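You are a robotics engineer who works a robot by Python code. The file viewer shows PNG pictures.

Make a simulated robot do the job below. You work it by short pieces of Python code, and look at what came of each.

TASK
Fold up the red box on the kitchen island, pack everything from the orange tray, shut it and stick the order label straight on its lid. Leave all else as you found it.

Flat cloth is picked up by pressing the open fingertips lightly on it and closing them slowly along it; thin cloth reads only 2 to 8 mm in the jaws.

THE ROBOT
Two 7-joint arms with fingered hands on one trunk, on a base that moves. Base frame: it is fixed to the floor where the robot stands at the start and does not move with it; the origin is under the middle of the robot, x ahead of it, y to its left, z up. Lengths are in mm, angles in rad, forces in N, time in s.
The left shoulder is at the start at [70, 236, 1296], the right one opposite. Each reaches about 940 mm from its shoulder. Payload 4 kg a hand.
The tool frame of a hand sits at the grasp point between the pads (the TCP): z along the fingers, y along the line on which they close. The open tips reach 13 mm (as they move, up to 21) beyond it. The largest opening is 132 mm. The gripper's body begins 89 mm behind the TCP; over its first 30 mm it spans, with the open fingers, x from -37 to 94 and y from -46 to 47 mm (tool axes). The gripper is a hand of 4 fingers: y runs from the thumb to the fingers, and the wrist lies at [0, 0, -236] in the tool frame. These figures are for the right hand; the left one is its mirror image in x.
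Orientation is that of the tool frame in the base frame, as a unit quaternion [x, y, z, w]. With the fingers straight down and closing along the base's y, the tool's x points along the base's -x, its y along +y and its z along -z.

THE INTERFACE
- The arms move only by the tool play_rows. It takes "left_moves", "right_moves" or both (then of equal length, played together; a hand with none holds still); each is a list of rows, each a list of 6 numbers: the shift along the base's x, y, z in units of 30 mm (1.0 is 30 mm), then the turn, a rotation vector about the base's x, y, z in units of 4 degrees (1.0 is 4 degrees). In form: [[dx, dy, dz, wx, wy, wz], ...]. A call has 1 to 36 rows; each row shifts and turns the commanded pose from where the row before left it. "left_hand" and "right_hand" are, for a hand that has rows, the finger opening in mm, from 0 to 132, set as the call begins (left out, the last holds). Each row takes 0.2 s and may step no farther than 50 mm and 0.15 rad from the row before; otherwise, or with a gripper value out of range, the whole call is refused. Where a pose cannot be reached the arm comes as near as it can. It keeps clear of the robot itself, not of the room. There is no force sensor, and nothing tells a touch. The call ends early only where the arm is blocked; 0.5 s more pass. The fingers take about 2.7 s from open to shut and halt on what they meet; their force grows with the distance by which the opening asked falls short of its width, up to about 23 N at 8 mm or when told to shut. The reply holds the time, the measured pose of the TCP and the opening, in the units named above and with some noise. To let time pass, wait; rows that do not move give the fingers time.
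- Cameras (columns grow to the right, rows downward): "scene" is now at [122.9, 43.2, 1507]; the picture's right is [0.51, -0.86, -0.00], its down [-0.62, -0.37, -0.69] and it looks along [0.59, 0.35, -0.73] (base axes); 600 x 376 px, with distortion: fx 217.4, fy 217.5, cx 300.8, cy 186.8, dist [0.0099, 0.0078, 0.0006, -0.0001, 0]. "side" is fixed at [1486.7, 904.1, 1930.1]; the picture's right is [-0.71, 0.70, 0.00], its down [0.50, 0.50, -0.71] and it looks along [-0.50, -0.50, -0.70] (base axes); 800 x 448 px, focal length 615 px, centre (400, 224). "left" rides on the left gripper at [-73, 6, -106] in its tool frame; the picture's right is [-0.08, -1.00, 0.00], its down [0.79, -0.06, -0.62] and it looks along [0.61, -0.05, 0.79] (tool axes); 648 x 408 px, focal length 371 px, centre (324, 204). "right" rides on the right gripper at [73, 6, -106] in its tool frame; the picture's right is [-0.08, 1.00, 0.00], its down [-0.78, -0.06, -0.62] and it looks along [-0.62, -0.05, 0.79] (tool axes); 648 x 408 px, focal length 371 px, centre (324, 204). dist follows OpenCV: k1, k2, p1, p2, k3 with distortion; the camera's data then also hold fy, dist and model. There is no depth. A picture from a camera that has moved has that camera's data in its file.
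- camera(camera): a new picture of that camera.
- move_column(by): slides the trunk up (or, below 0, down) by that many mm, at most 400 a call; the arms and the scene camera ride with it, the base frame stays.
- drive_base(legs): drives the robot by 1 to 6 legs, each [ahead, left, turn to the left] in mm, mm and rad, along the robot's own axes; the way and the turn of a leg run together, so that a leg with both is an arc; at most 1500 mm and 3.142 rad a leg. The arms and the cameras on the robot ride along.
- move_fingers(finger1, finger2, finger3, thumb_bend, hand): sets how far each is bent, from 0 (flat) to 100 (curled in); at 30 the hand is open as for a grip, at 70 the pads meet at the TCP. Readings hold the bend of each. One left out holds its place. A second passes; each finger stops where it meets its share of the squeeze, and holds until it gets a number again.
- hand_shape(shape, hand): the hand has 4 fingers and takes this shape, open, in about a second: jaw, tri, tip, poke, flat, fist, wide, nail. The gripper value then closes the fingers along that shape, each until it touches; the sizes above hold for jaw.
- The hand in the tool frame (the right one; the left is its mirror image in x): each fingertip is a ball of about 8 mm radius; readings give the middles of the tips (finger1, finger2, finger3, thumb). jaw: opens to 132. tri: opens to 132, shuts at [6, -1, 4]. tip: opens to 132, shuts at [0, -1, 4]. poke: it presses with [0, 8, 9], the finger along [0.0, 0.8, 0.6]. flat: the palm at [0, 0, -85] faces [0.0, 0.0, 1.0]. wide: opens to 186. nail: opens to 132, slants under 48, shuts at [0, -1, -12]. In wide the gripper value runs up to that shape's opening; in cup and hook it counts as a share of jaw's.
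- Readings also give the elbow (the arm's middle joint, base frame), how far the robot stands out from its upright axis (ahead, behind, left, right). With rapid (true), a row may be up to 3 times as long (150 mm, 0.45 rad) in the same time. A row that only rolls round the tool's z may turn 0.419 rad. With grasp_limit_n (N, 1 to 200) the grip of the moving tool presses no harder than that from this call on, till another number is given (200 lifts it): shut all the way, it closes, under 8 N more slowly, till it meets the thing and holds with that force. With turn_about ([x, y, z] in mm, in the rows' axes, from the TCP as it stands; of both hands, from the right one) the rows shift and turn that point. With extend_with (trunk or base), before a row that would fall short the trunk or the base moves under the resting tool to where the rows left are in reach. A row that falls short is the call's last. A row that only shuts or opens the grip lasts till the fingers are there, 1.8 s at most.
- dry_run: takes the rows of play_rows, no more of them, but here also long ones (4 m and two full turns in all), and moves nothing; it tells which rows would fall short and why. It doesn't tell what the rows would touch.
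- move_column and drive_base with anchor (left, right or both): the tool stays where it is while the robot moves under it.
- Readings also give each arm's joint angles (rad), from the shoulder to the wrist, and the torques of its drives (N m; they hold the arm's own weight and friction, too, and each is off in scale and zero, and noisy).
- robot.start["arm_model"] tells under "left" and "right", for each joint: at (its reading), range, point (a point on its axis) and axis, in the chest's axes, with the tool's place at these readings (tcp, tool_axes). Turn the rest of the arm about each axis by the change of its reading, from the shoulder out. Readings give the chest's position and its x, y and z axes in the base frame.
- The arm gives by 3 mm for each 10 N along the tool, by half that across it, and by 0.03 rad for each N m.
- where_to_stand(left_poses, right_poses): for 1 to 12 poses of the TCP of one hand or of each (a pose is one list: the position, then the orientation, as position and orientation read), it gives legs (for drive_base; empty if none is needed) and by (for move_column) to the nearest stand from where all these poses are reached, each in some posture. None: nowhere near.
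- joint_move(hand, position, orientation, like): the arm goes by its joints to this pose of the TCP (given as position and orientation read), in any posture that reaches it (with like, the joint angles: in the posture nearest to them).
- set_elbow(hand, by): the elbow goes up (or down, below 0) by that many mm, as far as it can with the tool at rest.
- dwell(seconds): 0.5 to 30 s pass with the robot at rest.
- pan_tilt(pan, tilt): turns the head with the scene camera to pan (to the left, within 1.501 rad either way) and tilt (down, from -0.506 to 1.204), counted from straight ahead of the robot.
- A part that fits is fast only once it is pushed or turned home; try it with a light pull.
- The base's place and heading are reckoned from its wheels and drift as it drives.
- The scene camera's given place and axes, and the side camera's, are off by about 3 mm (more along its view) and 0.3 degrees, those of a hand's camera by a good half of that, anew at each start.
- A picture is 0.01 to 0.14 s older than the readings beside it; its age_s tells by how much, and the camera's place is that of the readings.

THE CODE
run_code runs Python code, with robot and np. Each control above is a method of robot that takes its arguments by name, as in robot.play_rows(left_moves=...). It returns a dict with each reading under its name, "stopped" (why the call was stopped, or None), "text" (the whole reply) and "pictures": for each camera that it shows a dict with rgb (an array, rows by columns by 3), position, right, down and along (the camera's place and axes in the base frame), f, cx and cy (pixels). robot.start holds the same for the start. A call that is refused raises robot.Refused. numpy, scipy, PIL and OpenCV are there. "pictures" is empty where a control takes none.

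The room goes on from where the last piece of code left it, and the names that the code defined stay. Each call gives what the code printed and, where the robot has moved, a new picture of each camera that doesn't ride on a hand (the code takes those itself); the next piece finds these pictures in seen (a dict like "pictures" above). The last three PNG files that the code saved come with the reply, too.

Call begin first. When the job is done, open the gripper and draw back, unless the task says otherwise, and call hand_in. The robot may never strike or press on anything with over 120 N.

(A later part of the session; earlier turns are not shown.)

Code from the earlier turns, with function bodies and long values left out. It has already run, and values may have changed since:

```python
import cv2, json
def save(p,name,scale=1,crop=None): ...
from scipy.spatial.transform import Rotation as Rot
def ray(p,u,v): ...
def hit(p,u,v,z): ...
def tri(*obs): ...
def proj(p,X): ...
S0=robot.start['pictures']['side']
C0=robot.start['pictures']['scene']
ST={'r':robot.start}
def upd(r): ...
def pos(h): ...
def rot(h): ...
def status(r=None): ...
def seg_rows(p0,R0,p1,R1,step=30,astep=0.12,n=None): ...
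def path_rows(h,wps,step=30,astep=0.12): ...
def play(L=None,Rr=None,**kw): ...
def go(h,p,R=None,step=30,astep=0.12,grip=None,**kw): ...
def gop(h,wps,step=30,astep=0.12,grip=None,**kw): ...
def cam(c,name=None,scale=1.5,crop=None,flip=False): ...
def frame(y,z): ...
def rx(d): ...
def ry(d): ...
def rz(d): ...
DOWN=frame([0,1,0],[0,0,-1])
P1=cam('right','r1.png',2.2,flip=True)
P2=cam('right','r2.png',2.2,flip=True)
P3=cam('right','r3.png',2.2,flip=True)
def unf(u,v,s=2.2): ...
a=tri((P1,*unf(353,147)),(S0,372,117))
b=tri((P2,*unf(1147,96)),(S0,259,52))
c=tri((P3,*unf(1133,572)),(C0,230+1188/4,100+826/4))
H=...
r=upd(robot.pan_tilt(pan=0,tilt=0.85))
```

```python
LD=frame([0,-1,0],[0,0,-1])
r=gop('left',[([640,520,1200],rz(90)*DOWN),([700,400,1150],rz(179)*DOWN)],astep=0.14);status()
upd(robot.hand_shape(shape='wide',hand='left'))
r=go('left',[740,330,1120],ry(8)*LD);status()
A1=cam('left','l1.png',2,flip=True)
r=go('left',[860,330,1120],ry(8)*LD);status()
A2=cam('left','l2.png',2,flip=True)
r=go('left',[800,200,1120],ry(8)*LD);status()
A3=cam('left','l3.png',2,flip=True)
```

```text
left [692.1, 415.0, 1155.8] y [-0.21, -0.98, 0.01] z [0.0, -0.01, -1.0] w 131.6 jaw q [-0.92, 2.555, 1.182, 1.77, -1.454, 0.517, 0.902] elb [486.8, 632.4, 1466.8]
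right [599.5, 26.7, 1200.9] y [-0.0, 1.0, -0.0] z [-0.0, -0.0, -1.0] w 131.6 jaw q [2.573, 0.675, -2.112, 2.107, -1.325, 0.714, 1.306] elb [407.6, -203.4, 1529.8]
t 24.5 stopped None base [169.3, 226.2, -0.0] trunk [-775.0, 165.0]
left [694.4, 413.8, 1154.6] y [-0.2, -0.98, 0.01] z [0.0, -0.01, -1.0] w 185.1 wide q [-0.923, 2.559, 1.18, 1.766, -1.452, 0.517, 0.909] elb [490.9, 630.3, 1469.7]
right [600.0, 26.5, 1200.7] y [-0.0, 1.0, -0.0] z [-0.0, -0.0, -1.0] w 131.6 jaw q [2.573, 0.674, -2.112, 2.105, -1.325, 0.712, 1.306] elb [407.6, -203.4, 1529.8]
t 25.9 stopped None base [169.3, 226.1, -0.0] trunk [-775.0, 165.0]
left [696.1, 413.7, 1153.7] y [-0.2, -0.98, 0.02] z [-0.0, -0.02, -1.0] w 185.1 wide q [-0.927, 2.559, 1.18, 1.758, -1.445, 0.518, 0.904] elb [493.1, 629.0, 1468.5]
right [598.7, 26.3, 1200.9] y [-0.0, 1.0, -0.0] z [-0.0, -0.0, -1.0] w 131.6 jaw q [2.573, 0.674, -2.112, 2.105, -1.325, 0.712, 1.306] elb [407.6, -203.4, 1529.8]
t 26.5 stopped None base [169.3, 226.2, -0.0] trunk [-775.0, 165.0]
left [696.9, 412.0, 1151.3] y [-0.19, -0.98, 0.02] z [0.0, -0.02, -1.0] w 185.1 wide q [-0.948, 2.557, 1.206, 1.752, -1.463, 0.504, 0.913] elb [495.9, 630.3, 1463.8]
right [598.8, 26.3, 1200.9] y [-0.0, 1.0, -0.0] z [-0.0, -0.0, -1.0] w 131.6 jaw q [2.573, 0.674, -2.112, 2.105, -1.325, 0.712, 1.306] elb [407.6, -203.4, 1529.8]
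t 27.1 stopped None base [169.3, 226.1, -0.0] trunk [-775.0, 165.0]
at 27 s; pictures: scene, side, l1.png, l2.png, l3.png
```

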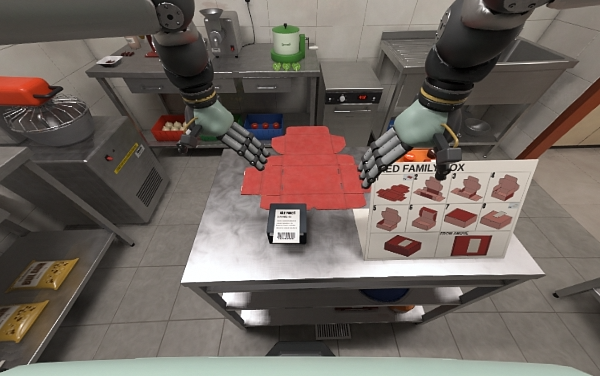

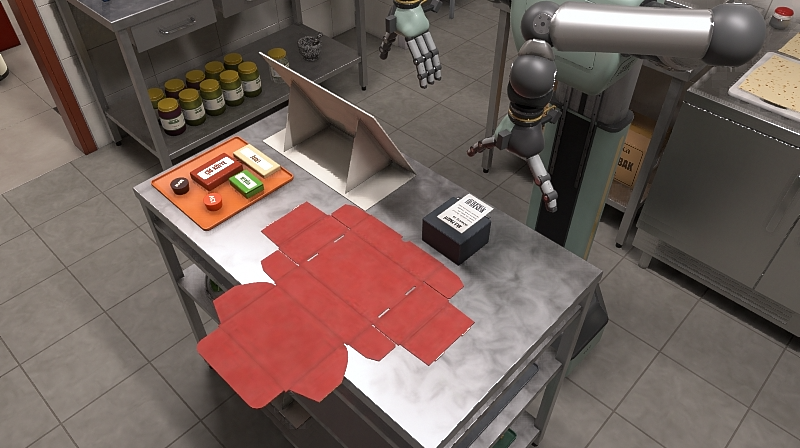

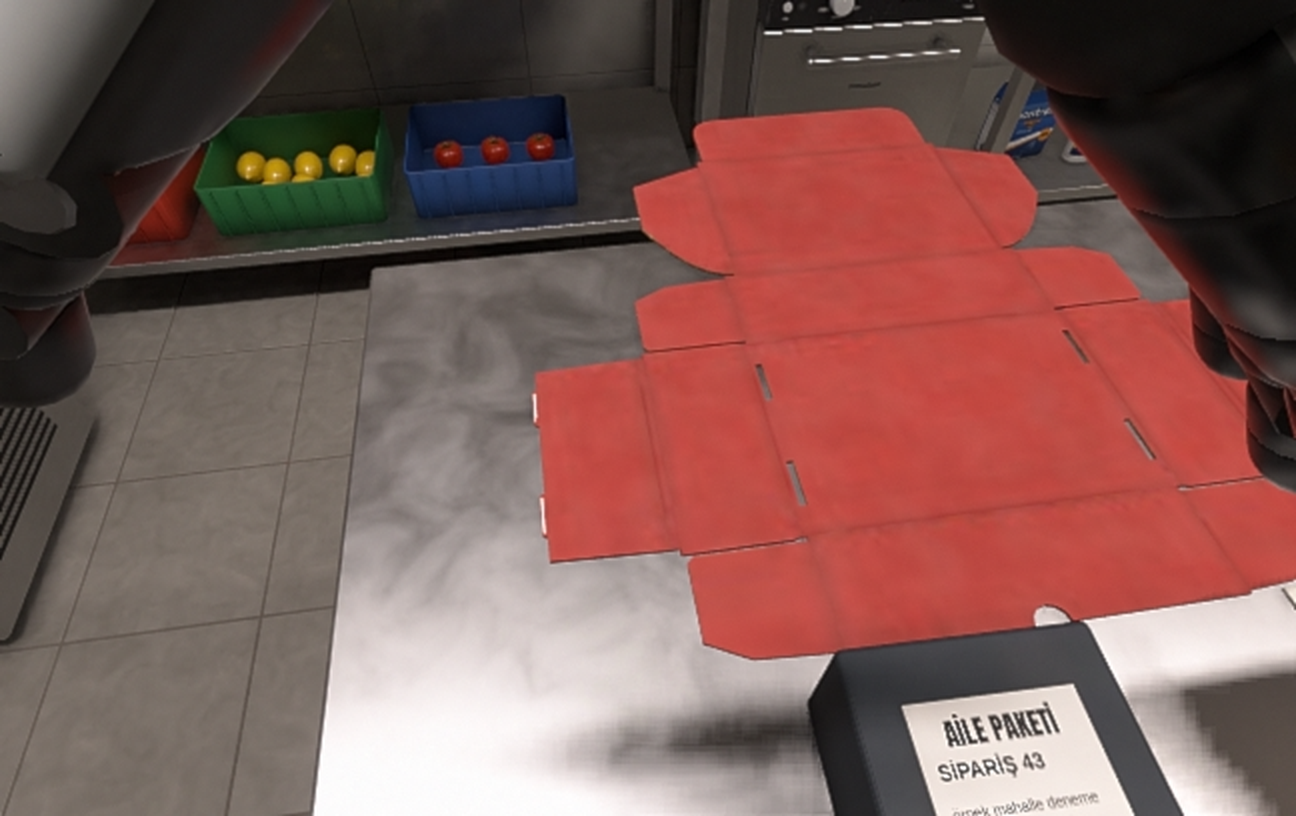

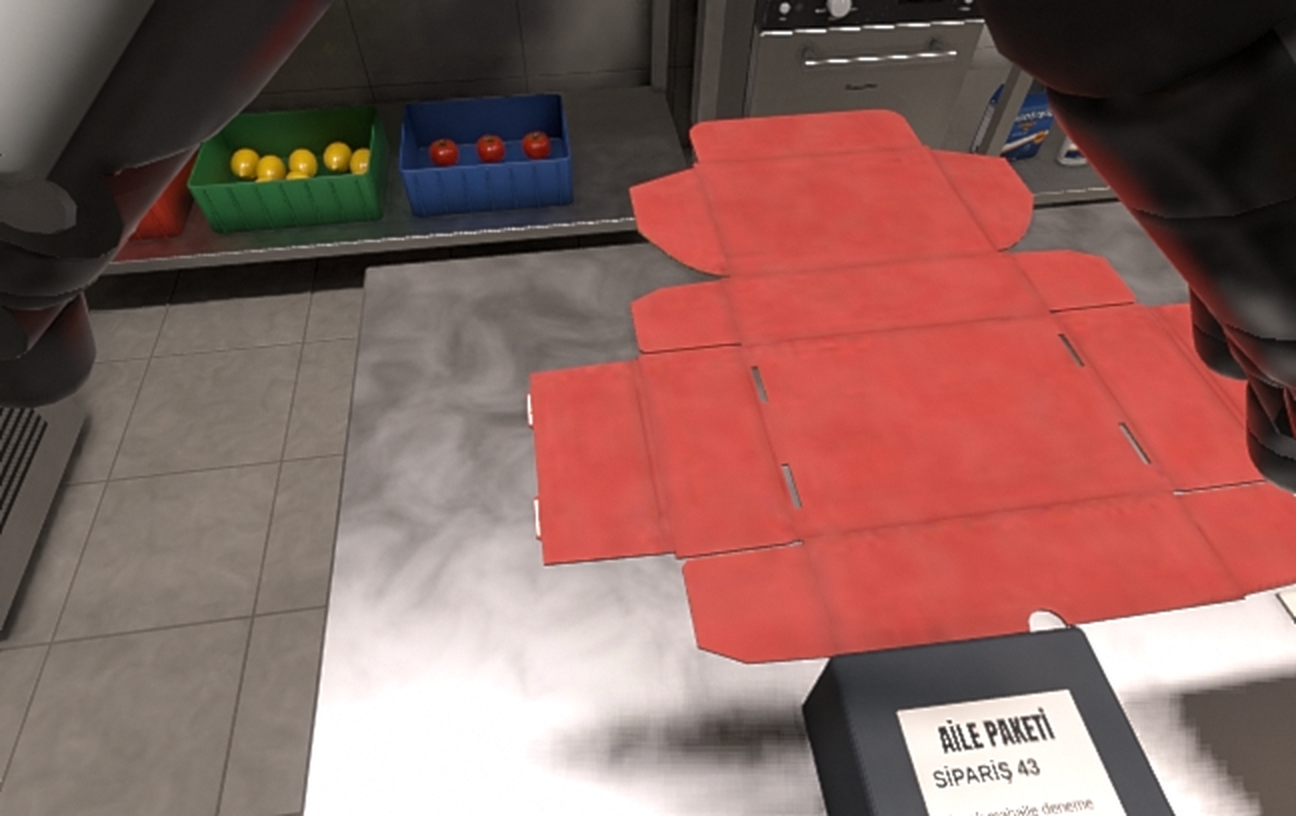

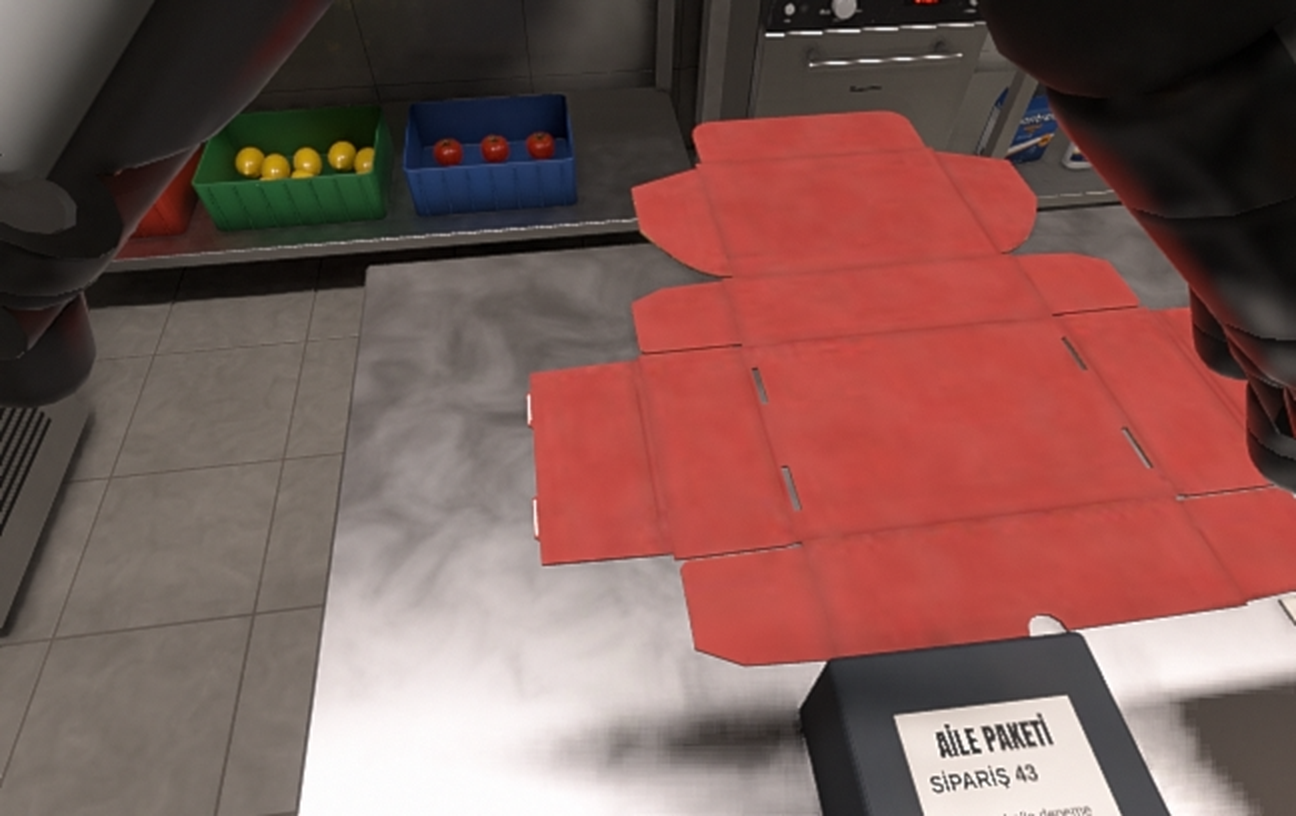

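```python
print(r['text'][:1500])
AM=robot.start['arm_model']
def chest(r=None):
    r=r or ST['r']; return np.array(r['chest position'],float),np.array(r['chest axes'],float).T
def fk(h,q,ch=None,full=False):
    m=AM[h];R=np.eye(3);t=np.zeros(3);pts=[];axs=[]
    for i in range(7):
        a=np.array(m['axis'][i],float);a/=np.linalg.norm(a);p=np.array(m['point'][i],float)
        pts.append(R@p+t);axs.append(R@a)
        Ri=Rot.from_rotvec(a*(q[i]-m['at'][i])).as_matrix()
        t=R@(p-Ri@p)+t;R=R@Ri
    P=R@np.array(m['tcp'])+t;T=R@np.array(m['tool_axes']).T
    c,C=ch or chest()
    if full: return c+C@P,C@T,c+np.array(pts)@C.T,np.array(axs)@C.T
    return c+C@P,C@T
for h in('left','right'):
    P,T=fk(h,ST['r'][h+'_joint angles']);print(h,P,pos(h),np.degrees((Rot.from_matrix(T)*rot(h).inv()).as_rotvec()))
def ortho(p,z,x0,x1,y0,y1,s=2,grid=50):
    xs=np.arange(x1,x0,-1/s);ys=np.arange(y1,y0,-1/s)
    Y,X=np.meshgrid(ys,xs);uv=proj(p,np.stack([X.ravel(),Y.ravel(),np.full(X.size,z)],1)).reshape(X.shape+(2,)).astype(np.float32)
    im=cv2.remap(np.ascontiguousarray(p['rgb']),uv[...,0]-0.5,uv[...,1]-0.5,cv2.INTER_CUBIC)
    if grid:
        for x in np.arange(np.ceil(x0/grid)*grid,x1,grid):
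            v=int(round((x1-x)*s));cv2.putText(im,str(int(x)),(2,v-2),0,0.45,(255,255,0),1)
            for y in np.arange(np.ceil(y0/grid)*grid,y1,grid):
                u=int(round((y1-y)*s));cv2.drawMarker(im,(u,v),(0,255,255),0,7,1)
        for y in np.arange(np.ceil(y0/grid)*grid,y1,grid):
            u=int(round((y1-y)*s));cv2.putText(im,str(int(y)),(u-12,14),0,0.45,(255,255,0),1)
    return im
print(tri((A3,*unf(531,375,2)),(S0,429.3,365.5)),tri((A3,*unf(542,565,2)),(S0,475,322.5)),tri((A3,*unf(367,267,2)),(S0,432,448)))
save(ortho(A3,866,650,1320,-110,590,1.8),'o1.png');save(ortho(S0,866,650,1320,-110,590,1.8),'o2.png')
```

```text
time_s: 27.1
left_position: [696.9, 412.0, 1151.3]
left_orientation: [0.995, -0.097, 0.002, 0.008]
left_grip_width: 185.1
left_shape: wide
left_bend: [3.0, 3.0, 3.0, 0.0]
left_fingertips: [[-24.0, 100.8, -11.6], [-0.1, 100.8, -11.8], [23.5, 101.3, -11.7], [-0.7, -101.3, -16.4]]
left_joint angles: [-0.948, 2.557, 1.206, 1.752, -1.463, 0.504, 0.913]
left_joint torques: [19.16, 2.42, 8.49, -3.47, 0.0, -0.23, 0.07]
left_elbow: [495.9, 630.3, 1463.8]
left hand out of reach, approached as far as the arm can: row 1 (row 1: joint 2, 5 at its end (1 is at the shoulder); short by 27.0 mm and 0.035 rad)
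right_position: [598.8, 26.3, 1200.9]
right_orientation: [0.0, 1.0, -0.001, -0.002]
right_grip_width: 131.6
right_shape: jaw
right_bend: [30.0, 30.0, 30.0, 25.0]
right_fingertips: [[23.2, 74.5, 5.4], [-0.1, 74.0, 5.5], [-23.5, 73.4, 4.9], [-0.6, -75.9, 4.3]]
right_joint angles: [2.573, 0.674, -2.112, 2.105, -1.325, 0.712, 1.306]
right_joint torques: [13.03, -3.62, 6.09, -5.47, -0.06, -0.18, 0.07]
right_elbow: [407.6, -203.4, 1529.8]
left joints allow a turn about the tool's z of: [3.84, -2.094]
trunk travel left (down, up): [-775.0, 165.0]
robot x, y, heading: [169.3, 226.1, -0.0]
stands out: [579.0, 288.0, 480.0, 511.0]
chest position: [174.4, 227.7, 1295.9]
chest axes: [[1.0, -0.0014, -0.0035], [0.0014, 1.0, 0.0001], [0.0035, -0.0001, 1.0]]
head pan, tilt: [0.0, 0.852]
left [ 694.5  410.1 1153.8] [ 696.9  412.  1151.3] [ 0.1 -0.1  0.1]
right [ 596.3   24.2 1202.5] [ 598.8   26.3 1200.9] [ 0.1 -0.3 -0.1]
(array([970.7, 460.5, 859.5]), [4.4, 4.4]) (array([824.3, 456.6, 858.2]), [3.8, 3.8]) (array([1093.7,  584.8,  863.5]), [3.0, 3.0])
at 27 s; pictures: o1.png, o2.png
```

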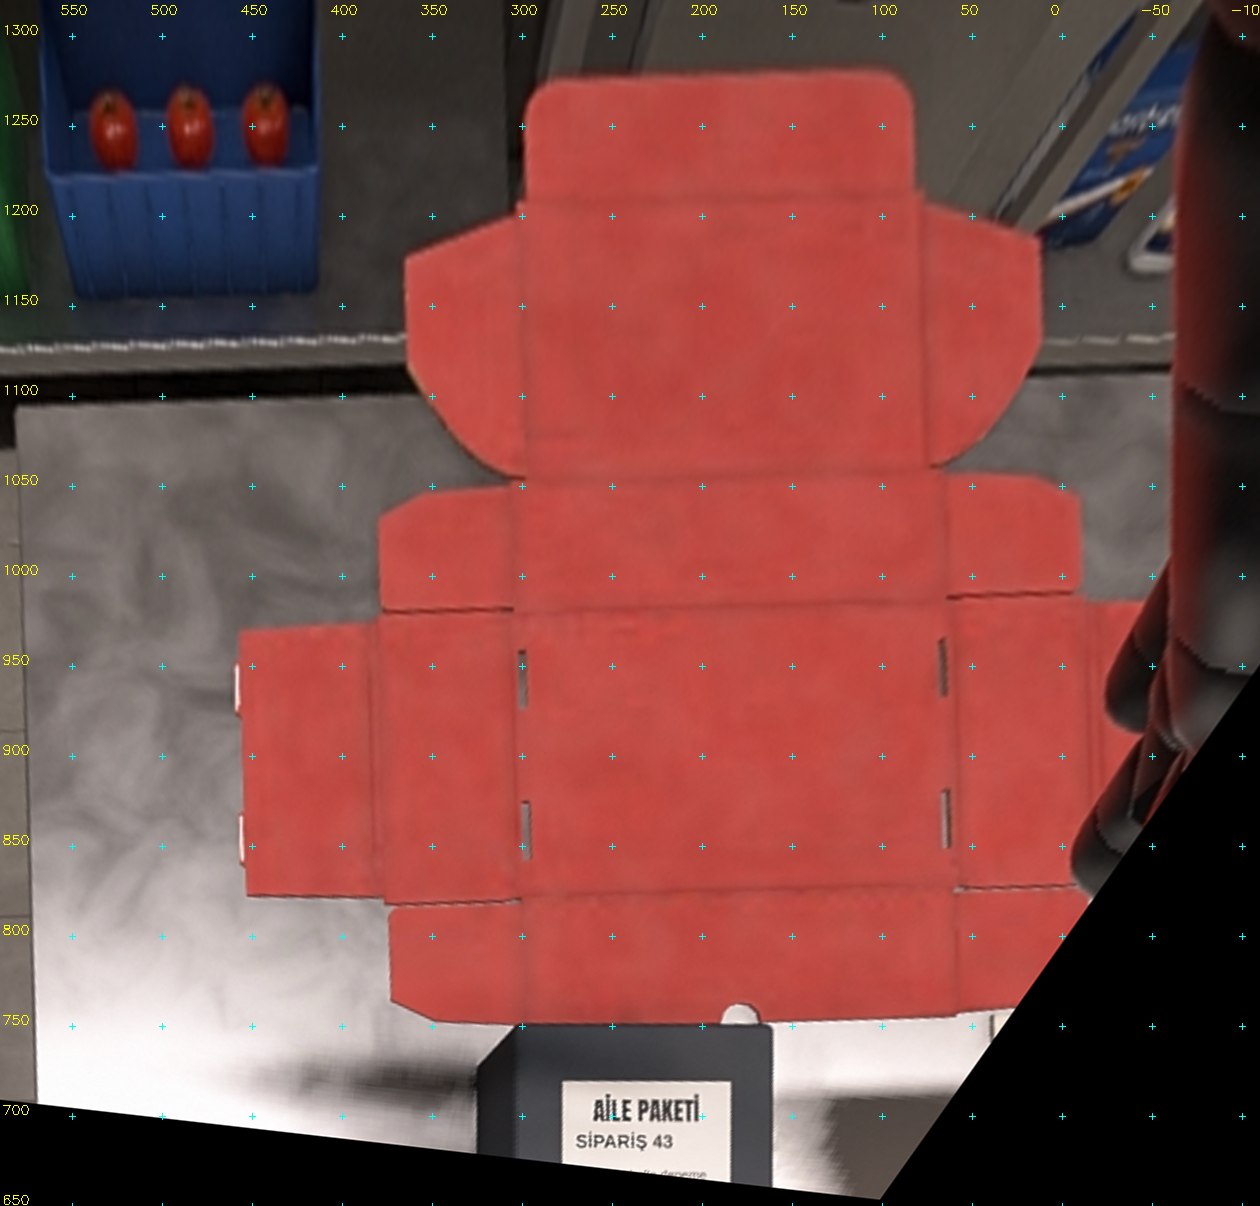

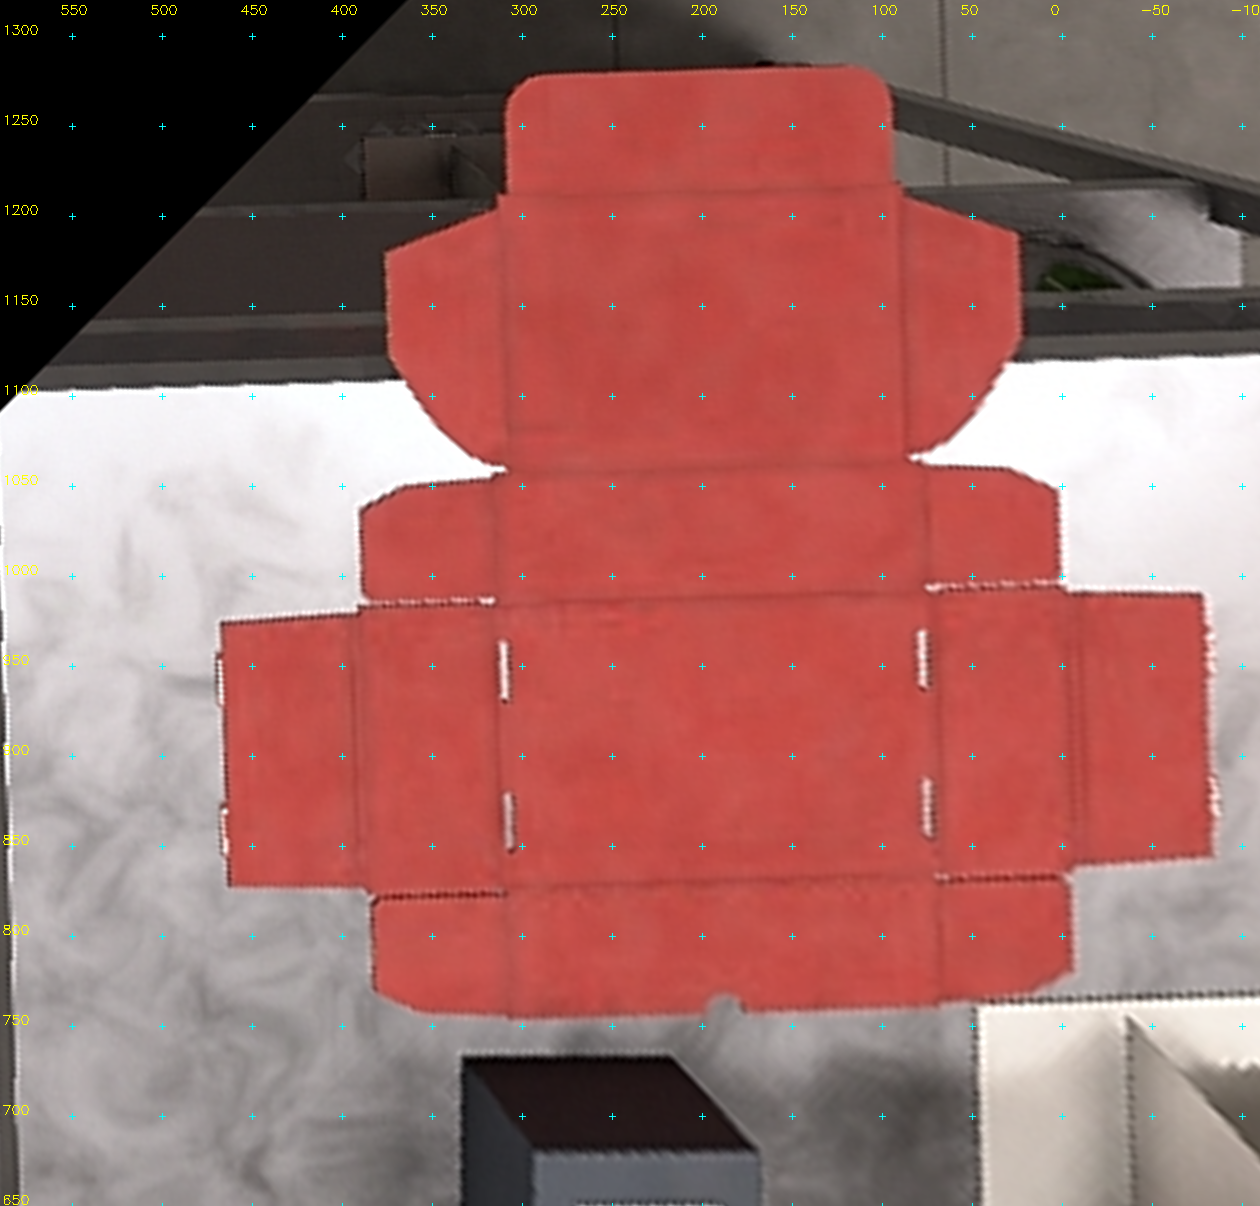

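```python
def short(r):
    for l in r['text'].split('\n'):
        if any(k in l for k in('out of reach','short','blocked','stopp','back')): print('!!',l)
_play=play
def play(L=None,Rr=None,**kw):
    n=max(len(L or []),len(Rr or []))
    if L is not None: L=[list(map(float,x)) for x in L]+[[0]*6]*(n-len(L))
    if Rr is not None: Rr=[list(map(float,x)) for x in Rr]+[[0]*6]*(n-len(Rr))
    for i in range(0,n,36):
        a={}
        if L is not None:a['left_moves']=L[i:i+36]
        if Rr is not None:a['right_moves']=Rr[i:i+36]
        r=upd(robot.play_rows(**a,**kw));short(r)
        r['bad']=bool(r['stopped']) or 'out of reach' in r['text']
        if r['bad']: print('STOPPED:',r['stopped']);break
    return r
upd(robot.hand_shape(shape='jaw',hand='left'))
go('left',[620,520,1200],rot('left'))
try:
    r=upd(robot.joint_move(hand='left',position=[640,520,1150],orientation=list(LD.as_quat()),like=[2.3,0.67,-2.11,2.0,-1.2,0.6,1.3]))
except robot.Refused as e: print(e)
status()
```

```text
left [639.7, 520.3, 1149.4] y [0.0, -1.0, 0.0] z [-0.0, -0.0, -1.0] w 131.6 jaw q [2.51, 0.819, -2.295, 2.0, -1.349, 0.552, 1.019] elb [408.3, 701.6, 1489.1]
right [598.5, 26.8, 1201.1] y [-0.0, 1.0, -0.0] z [-0.0, -0.0, -1.0] w 131.6 jaw q [2.571, 0.674, -2.114, 2.105, -1.323, 0.71, 1.306] elb [408.6, -203.9, 1529.9]
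t 37.5 stopped None base [169.3, 226.2, -0.0] trunk [-775.0, 165.0]
at 38 s; pictures: scene, side
```

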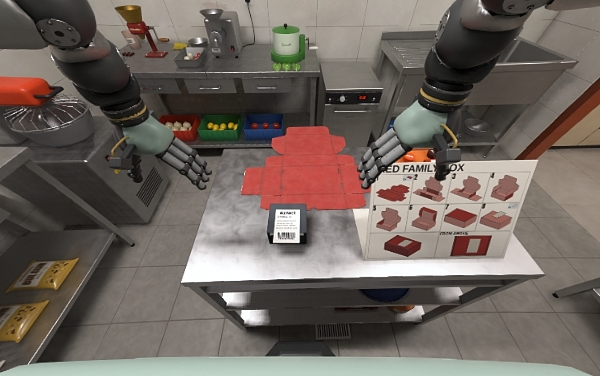

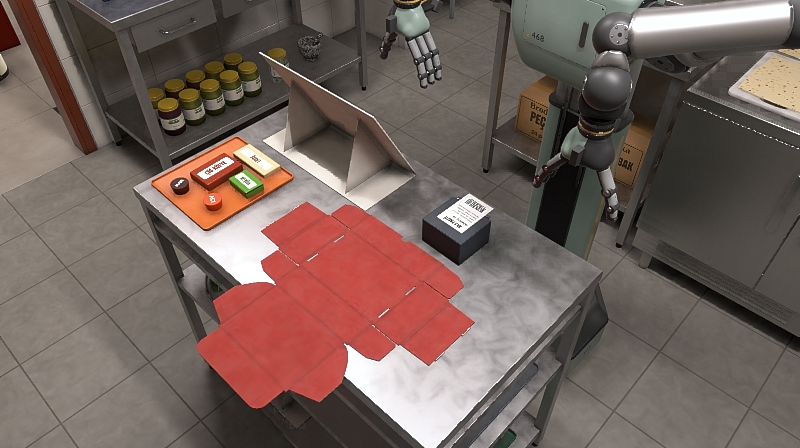

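```python
def tips(h): return np.array(ST['r'][h+'_fingertips'])
def pt(h,tag=''): print(tag,ST['r'][h+'_shape'],ST['r'][h+'_grip_width'],ST['r'][h+'_bend'],ST['r'][h+'_fingertips'])
def grip(h,w,n=1,**kw):
    kw[h+'_hand']=w
    z=[[0]*6]*n
    return play(z if h=='left' else None,z if h=='right' else None,**kw)
def shape(h,s): return upd(robot.hand_shape(shape=s,hand=h))
def fing(h,f1=None,f2=None,f3=None,t=None):
    a={k:v for k,v in dict(finger1=f1,finger2=f2,finger3=f3,thumb_bend=t).items() if v is not None}
    return upd(robot.move_fingers(hand=h,**a))
ims=[]
shape('left','nail');pt('left')
for w in(80,48,30,15,0):
    grip('left',w,3);pt('left',w);
    if w in(48,0): ims.append(cam('left')['rgb'][::-1,::-1]); ims.append(cv2.resize(cam('scene')['rgb'][90:210,80:270],(648,408),interpolation=cv2.INTER_CUBIC))
save(np.vstack([np.hstack(ims[:2]),np.hstack(ims[2:])]),'a.png')
shape('left','jaw')
for b in(0,15,30,45,60,70):
    fing('left',b,b,b,b);pt('left',b)
fing('left',t=20)
for b in(80,90,100):
    fing('left',b,b,b);pt('left',b)
fing('left',20,20,20)
for b in(80,90,100):
    fing('left',t=b);pt('left',b)
for s in('flat','poke','fist','tri','tip','jaw'):
    shape('left',s);pt('left')
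```

```text
nail 131.7 [4.0, 30.0, 4.0, 26.0] [[-22.4, 100.2, -10.1], [-0.4, 74.5, 4.7], [22.9, 100.7, -9.4], [-0.3, -75.3, 3.1]]
80 nail 80.2 [0.0, 46.0, 0.0, 46.0] [[-23.8, 102.8, -12.6], [0.1, 48.7, 4.9], [23.1, 103.3, -12.2], [0.1, -50.9, 3.0]]
48 nail 49.1 [0.0, 59.0, 0.0, 42.0] [[-23.0, 103.2, -12.5], [-0.3, 32.5, -11.3], [22.4, 103.4, -12.2], [-0.2, -33.4, -12.0]]
30 nail 29.7 [2.0, 66.0, 4.0, 50.0] [[-22.9, 101.7, -10.6], [0.2, 22.9, -11.6], [23.1, 99.7, -8.1], [-0.4, -25.2, -12.3]]
15 nail 14.0 [2.0, 71.0, 6.0, 55.0] [[-23.2, 100.9, -10.7], [1.1, 15.0, -10.6], [22.7, 97.6, -7.9], [-0.6, -17.4, -12.0]]
0 nail 0.0 [12.0, 77.0, 12.0, 89.0] [[-23.2, 92.1, -3.0], [-0.4, 2.6, -11.9], [22.9, 92.6, -3.7], [0.5, -7.6, -13.1]]
0 fingers 183.8 [0.0, 0.0, 1.0, 0.0] [[-23.3, 103.8, -13.0], [0.0, 102.9, -12.7], [22.4, 102.3, -11.0], [0.4, -93.5, -7.1]]
15 fingers 164.2 [16.0, 15.0, 15.0, 15.0] [[-22.6, 88.6, -2.5], [0.1, 90.0, -2.3], [23.0, 89.1, -2.1], [0.0, -89.3, -3.8]]
30 fingers 136.9 [30.0, 30.0, 30.0, 28.0] [[-22.6, 73.8, 6.1], [-0.5, 73.8, 5.4], [24.2, 73.9, 5.1], [-0.3, -76.3, 2.9]]
45 fingers 117.1 [38.0, 39.0, 39.0, 34.0] [[-23.3, 61.2, 6.5], [-0.5, 59.1, 7.1], [23.3, 59.1, 6.9], [0.5, -69.3, 4.4]]
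60 fingers 42.3 [60.0, 60.0, 60.0, 60.0] [[-23.2, 25.1, 5.0], [0.1, 25.6, 4.6], [23.0, 24.5, 4.8], [0.5, -27.8, 4.2]]
70 fingers 14.9 [69.0, 69.0, 69.0, 69.0] [[-22.9, 9.1, 6.3], [0.2, 9.2, 5.6], [23.3, 9.8, 6.2], [0.3, -9.3, 2.8]]
80 fingers 66.5 [80.0, 80.0, 80.0, 29.0] [[-23.8, -8.4, -7.8], [-0.1, -7.5, -8.3], [23.3, -8.1, -8.2], [-0.1, -86.1, -0.4]]
90 fingers 62.4 [90.0, 90.0, 90.0, 22.0] [[-23.2, -17.5, -24.8], [-0.2, -18.5, -24.6], [23.2, -18.5, -26.2], [0.6, -89.1, -2.9]]
100 fingers 64.2 [100.0, 100.0, 100.0, 16.0] [[-23.2, -22.4, -43.2], [-0.2, -21.9, -42.9], [22.0, -22.5, -43.0], [0.8, -84.2, -1.9]]
80 fingers 38.3 [49.0, 50.0, 49.0, 71.0] [[-22.8, 42.9, 1.2], [0.5, 42.4, -0.3], [23.2, 43.8, 1.0], [-0.4, -5.0, -0.1]]
90 fingers 40.4 [37.0, 38.0, 36.0, 89.0] [[-23.3, 63.3, 5.2], [0.3, 62.3, 3.9], [22.9, 65.0, 4.6], [-0.1, 18.0, -18.4]]
100 fingers 56.7 [22.0, 26.0, 23.0, 100.0] [[-23.4, 82.6, 1.0], [-0.2, 79.5, 2.2], [23.3, 82.0, 0.8], [-0.7, 25.9, -38.4]]
 flat 0.0 [62.0, 43.0, 63.0, 30.0] [[-23.1, 13.4, 14.5], [0.3, 47.2, 15.4], [23.0, 12.3, 13.6], [-0.1, 32.8, -6.2]]
 poke 0.0 [81.0, 78.0, 81.0, 87.0] [[-22.7, 9.1, -30.2], [0.8, 11.7, -27.2], [23.0, 8.5, -31.0], [-0.1, 4.1, 5.0]]
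 fist 0.0 [100.0, 71.0, 100.0, 37.0] [[-23.0, -39.4, -98.3], [-0.6, 0.9, 8.5], [23.2, -39.7, -100.5], [0.0, -7.1, 1.7]]
 tri 130.1 [40.0, 39.0, 21.0, 31.0] [[-23.2, 56.3, 11.1], [-0.9, 59.2, 10.5], [22.8, 81.6, 2.9], [-0.2, -71.1, 4.6]]
 tip 131.0 [5.0, 30.0, 3.0, 30.0] [[-22.3, 97.9, -7.9], [0.0, 73.3, 5.0], [23.0, 100.3, -10.8], [0.0, -75.8, 2.9]]
 jaw 131.5 [28.0, 30.0, 28.0, 25.0] [[-23.4, 73.3, 7.3], [0.0, 73.3, 5.0], [22.4, 75.6, 2.9], [0.0, -75.8, 2.9]]
at 71 s; pictures: scene, side, a.png
```

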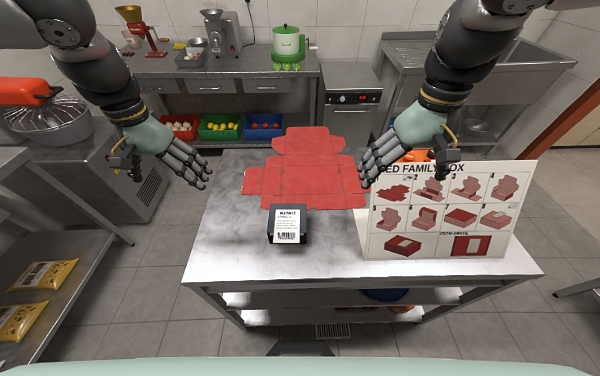

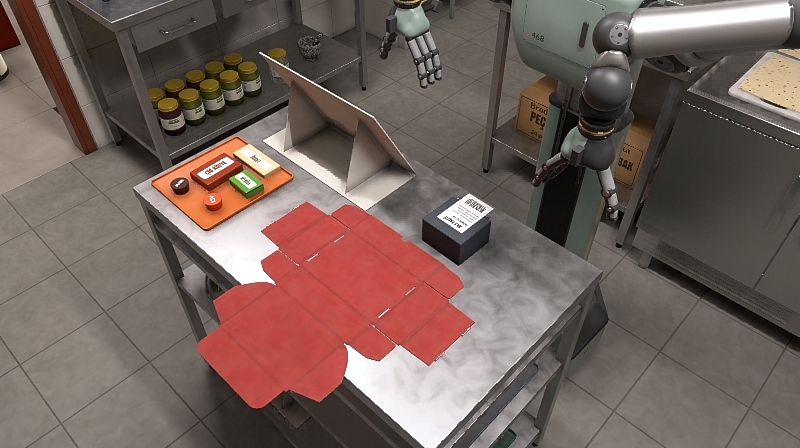

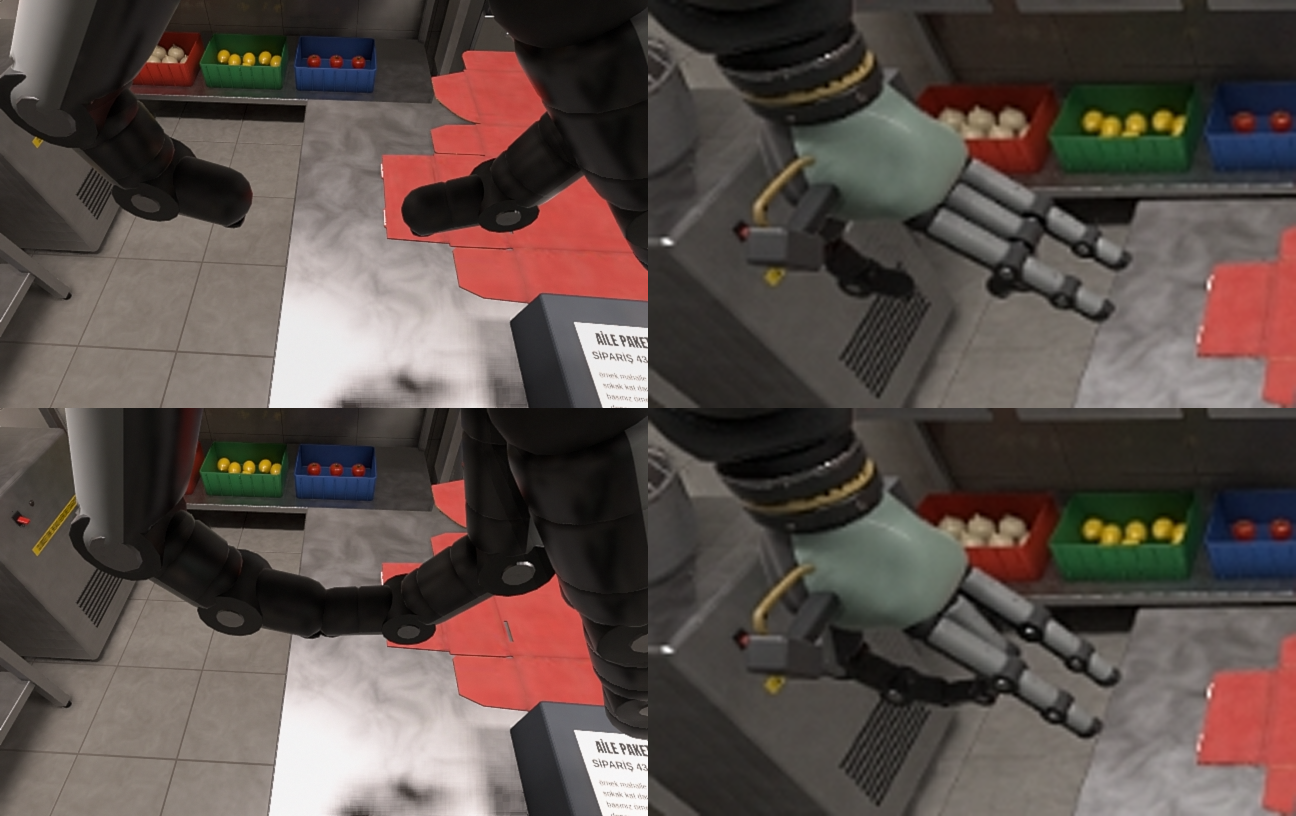

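```python
shape('right','wide')
go('right',[680,110,1220],rz(90)*DOWN)
RL=frame([-1,0,0],[0,-0.79,-0.61]);print(RL.as_matrix())
go('left',[687,300,1130],RL);go('left',[687,195,1110],RL)
status()
def sideview(p,h,s=4):
    P=pos(h);R=rot(h).as_matrix()
    ys=np.arange(-125,125,1/s);zs=np.arange(-150,40,1/s);Y,Z=np.meshgrid(ys,zs)
    W=P+Y.ravel()[:,None]*R[:,1]+Z.ravel()[:,None]*R[:,2]
    uv=proj(p,W).reshape(Y.shape+(2,)).astype(np.float32)
    im=cv2.remap(np.ascontiguousarray(p['rgb']),uv[...,0]-.5,uv[...,1]-.5,cv2.INTER_CUBIC)
    im=(255*(im/255.)**0.6).astype(np.uint8)
    for y in range(-120,121,20):
        cv2.putText(im,str(y),(int((y+125)*s)-12,14),0,0.45,(255,255,0),1)
        for z in range(-140,41,20):
            cv2.drawMarker(im,(int((y+125)*s),int((z+150)*s)),(0,255,255),0,7,1)
            if y==-120: cv2.putText(im,str(z),(0,int((z+150)*s)-3),0,0.45,(255,255,0),1)
    for t in tips(h): cv2.circle(im,(int((t[1]+125)*s),int((t[2]+150)*s)),8*s,(0,255,0),1)
    return im
shape('left','nail');grip('left',46,8);upd(robot.dwell(seconds=1));pt('left')
p=cam('right');save(sideview(p,'left',5),'a.png')
shape('left','jaw');grip('left',100,8);upd(robot.dwell(seconds=1));pt('left')
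p=cam('right');save(sideview(p,'left',5),'b.png')
grip('left',0,8);upd(robot.dwell(seconds=1));pt('left')
p=cam('right');save(sideview(p,'left',5),'c.png')
```

```text
[[ 0.  -1.   0. ]
 [-0.6  0.  -0.8]
 [ 0.8  0.  -0.6]]
left [684.9, 193.7, 1109.1] y [-1.0, 0.0, 0.0] z [-0.0, -0.79, -0.61] w 131.8 jaw q [1.941, 0.7, -2.059, 1.932, -0.316, 0.408, -0.093] elb [509.4, 667.2, 1383.7]
right [678.8, 110.1, 1220.4] y [-1.0, 0.0, -0.0] z [0.0, 0.0, -1.0] w 185.4 wide q [2.541, 0.319, -2.227, 1.745, -1.14, 0.841, -0.267] elb [446.2, -95.8, 1566.3]
t 80.6 stopped None base [169.3, 226.1, -0.0] trunk [-775.0, 165.0]
 nail 48.2 [1.0, 60.0, 4.0, 42.0] [[-22.9, 101.2, -12.0], [0.1, 31.1, -10.9], [22.4, 99.5, -9.0], [0.0, -32.3, -11.1]]
 jaw 98.4 [40.0, 40.0, 40.0, 40.0] [[-22.7, 57.9, 6.0], [0.1, 58.0, 4.8], [22.6, 58.1, 5.1], [0.0, -59.2, 3.7]]
 jaw 0.0 [77.0, 69.0, 77.0, 73.0] [[-23.0, -8.0, -1.2], [-0.4, 8.8, 5.4], [22.9, -8.1, 0.8], [0.0, -1.7, 0.8]]
at 98 s; pictures: scene, side, a.png, b.png, c.png
```

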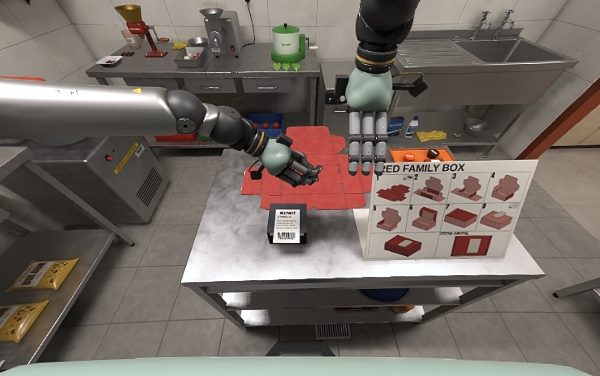

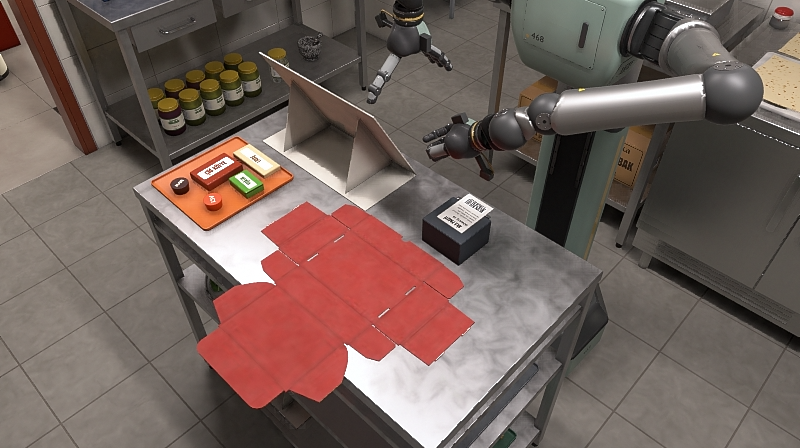

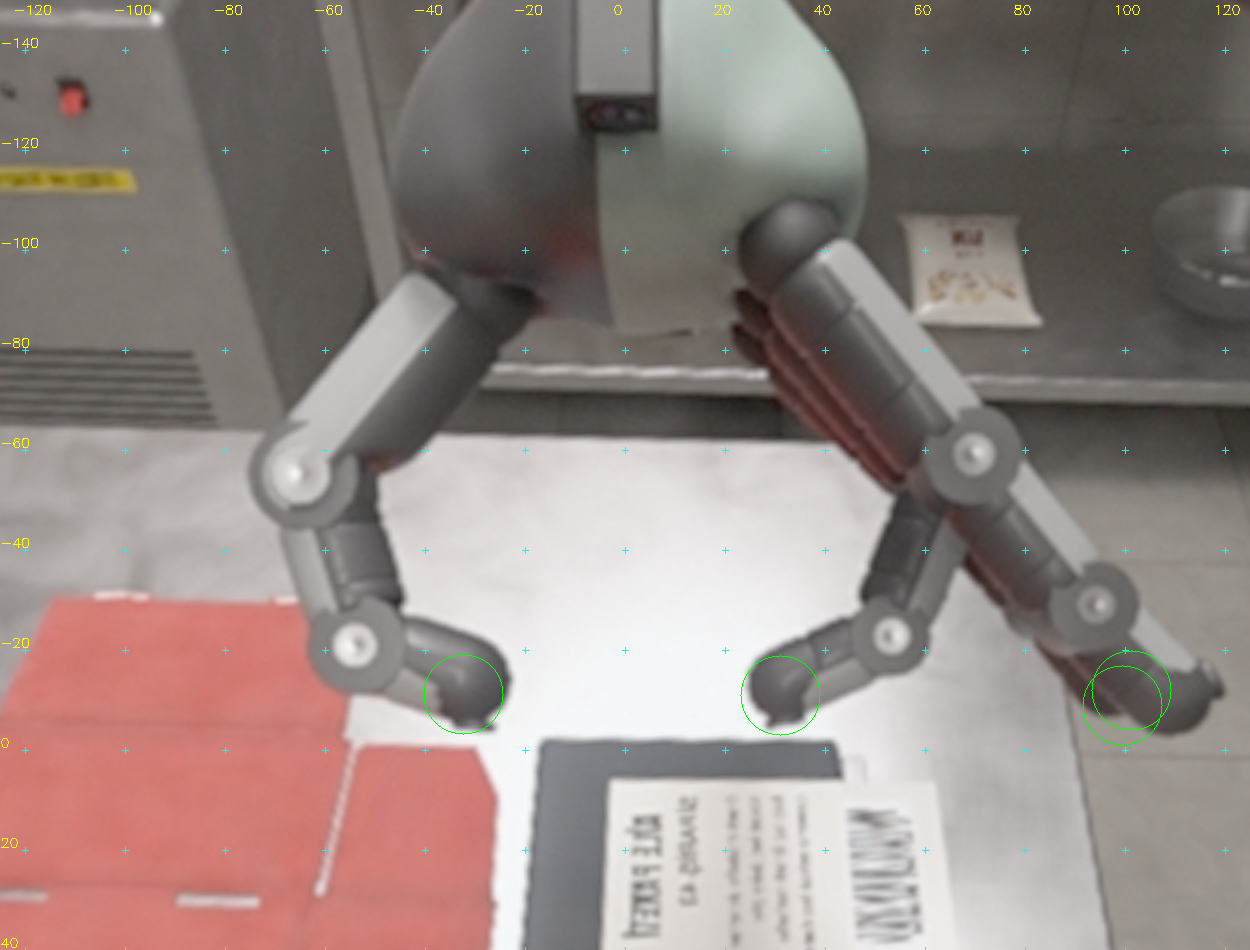

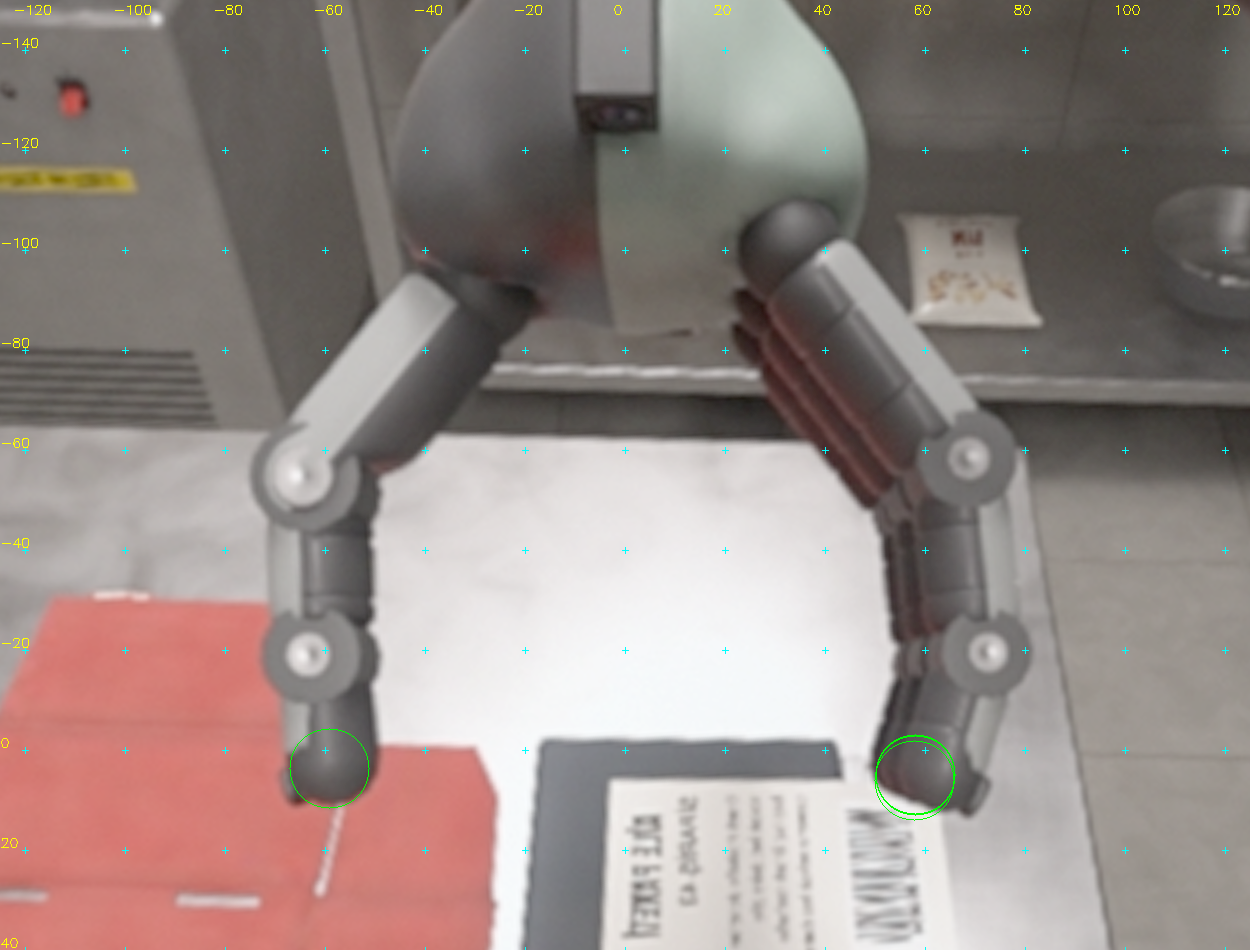

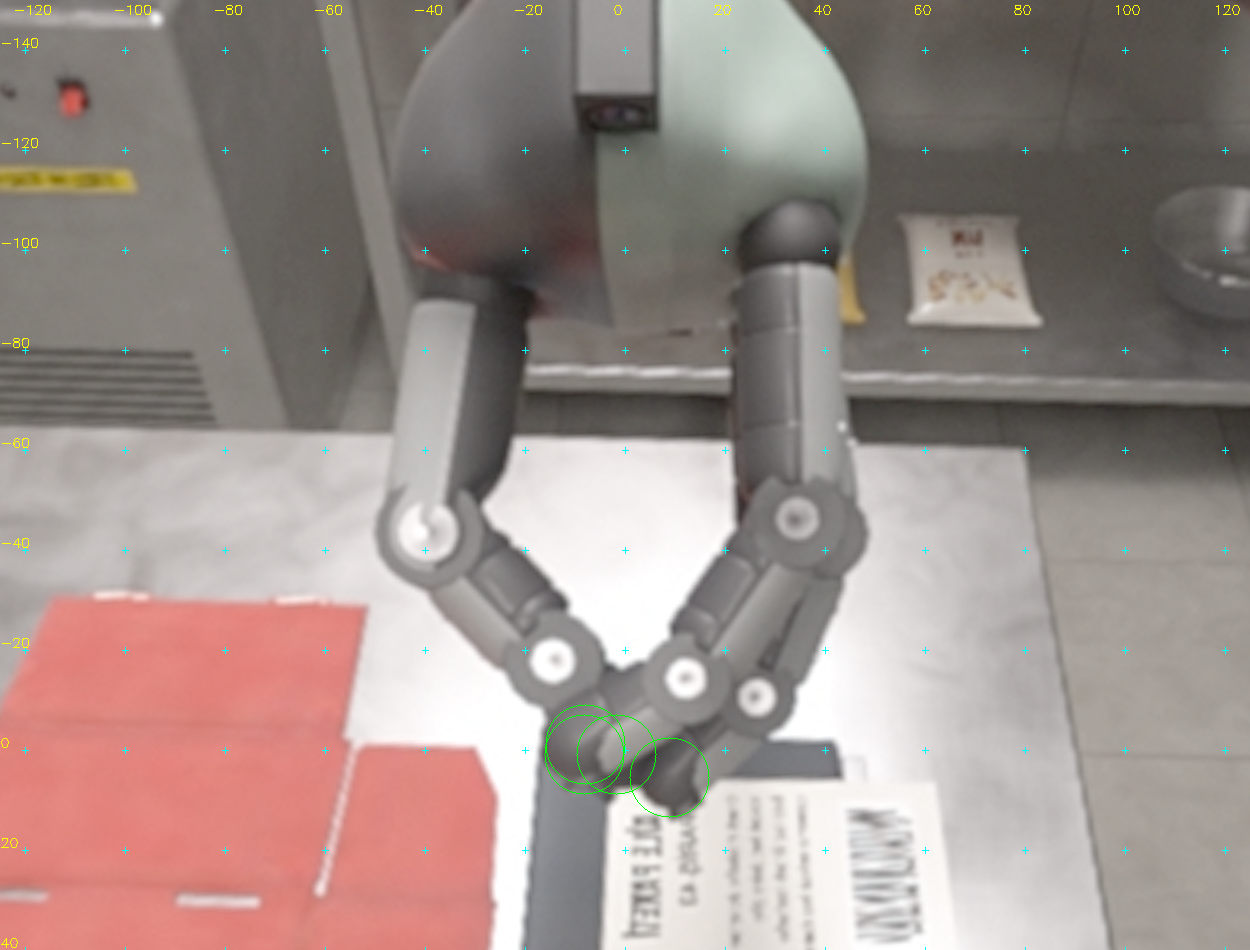

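```python
L0=robot.start['pictures']['left']
for z in(20,150,250): print(z,[hit(L0,u/1.5,v/1.5,z)[:2] for u,v in[(548,215),(562,110),(668,14),(808,28),(852,140),(800,245),(610,283)]])
from scipy.optimize import least_squares
QR=np.array(AM['left']['range'])
def ik(h,p,R,q0=None,ch=None,w=0.5,margin=0.06):
    q0=np.array(q0 if q0 is not None else ST['r'][h+'_joint angles'],float)
    lo,hi=QR[:,0]+margin,QR[:,1]-margin;q0=np.clip(q0,lo+1e-3,hi-1e-3);Rm=R.as_matrix()
    def f(q):
        P,T=fk(h,q,ch);return np.r_[P-p,200*Rot.from_matrix(T@Rm.T).as_rotvec(),w*(q-q0)]
    s=least_squares(f,q0,bounds=(lo,hi),max_nfev=60)
    e=s.fun;return s.x,np.linalg.norm(e[:3]),np.degrees(np.linalg.norm(e[3:6])/200)
def dry(h,wps):
    p,R=pos(h),rot(h);rows=[]
    for w in wps:
        p1=np.array(w[0],float);R1=w[1] if w[1] is not None else R
        rows+=seg_rows(p,R,p1,R1,n=2);p,R=p1,R1
    r=robot.dry_run(**{h+'_moves':[list(map(float,x)) for x in rows]});print(r['text'])
shape('left','tip');go('left',[700,450,1100],LD)
shape('right','jaw');go('right',[640,60,1220],DOWN)
status()
dry('left',[([800,480,900],LD),([900,480,870],LD)])
p=cam('scene','c.png',3,(130,180,480,376))
```

```text
20 [array([-197.9,  241.5]), array([ 48. , 248.1]), array([241. ,  78.4]), array([ 237.7, -194.3]), array([  31.6, -383.8]), array([-233.4, -384.3]), array([-381.2,   54.2])]
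150 [array([-127.7,  263.4]), array([ 90.8, 269.2]), array([262.1, 118.5]), array([ 259.2, -123.6]), array([  76.2, -291.9]), array([-159.1, -292.3]), array([-290.4,   97.1])]
250 [array([-73.6, 280.2]), array([123.6, 285.5]), array([278.3, 149.4]), array([275.7, -69.2]), array([ 110.4, -221.2]), array([-102. , -221.6]), array([-220.5,  130.1])]
left [700.0, 452.4, 1098.2] y [0.0, -1.0, -0.0] z [-0.01, -0.0, -1.0] w 131.0 tip q [2.253, 0.614, -2.19, 1.815, -1.257, 0.483, 1.107] elb [482.7, 642.5, 1467.9]
right [639.6, 59.1, 1218.1] y [-0.0, 1.0, 0.01] z [-0.0, 0.01, -1.0] w 131.2 jaw q [2.569, 0.511, -2.171, 1.916, -1.257, 0.782, 1.264] elb [425.4, -153.2, 1550.4]
t 106.2 stopped None base [169.3, 226.2, -0.0] trunk [-775.0, 165.0]
left hand would fall short: row 4 (row 4: joint 3 at its end (1 is at the shoulder); short by 8.0 mm and 0.0 rad; another posture of the arm reaches the last pose; with extend_with the robot looks for a place from which the rows are in reach)
left fingertips at the last pose, as now bent (base frame): [[876.0, 378.0, 881.0], [899.0, 405.0, 866.0], [922.0, 377.0, 883.0], [899.0, 555.0, 868.0]]
at 106 s; pictures: scene, side, c.png
```

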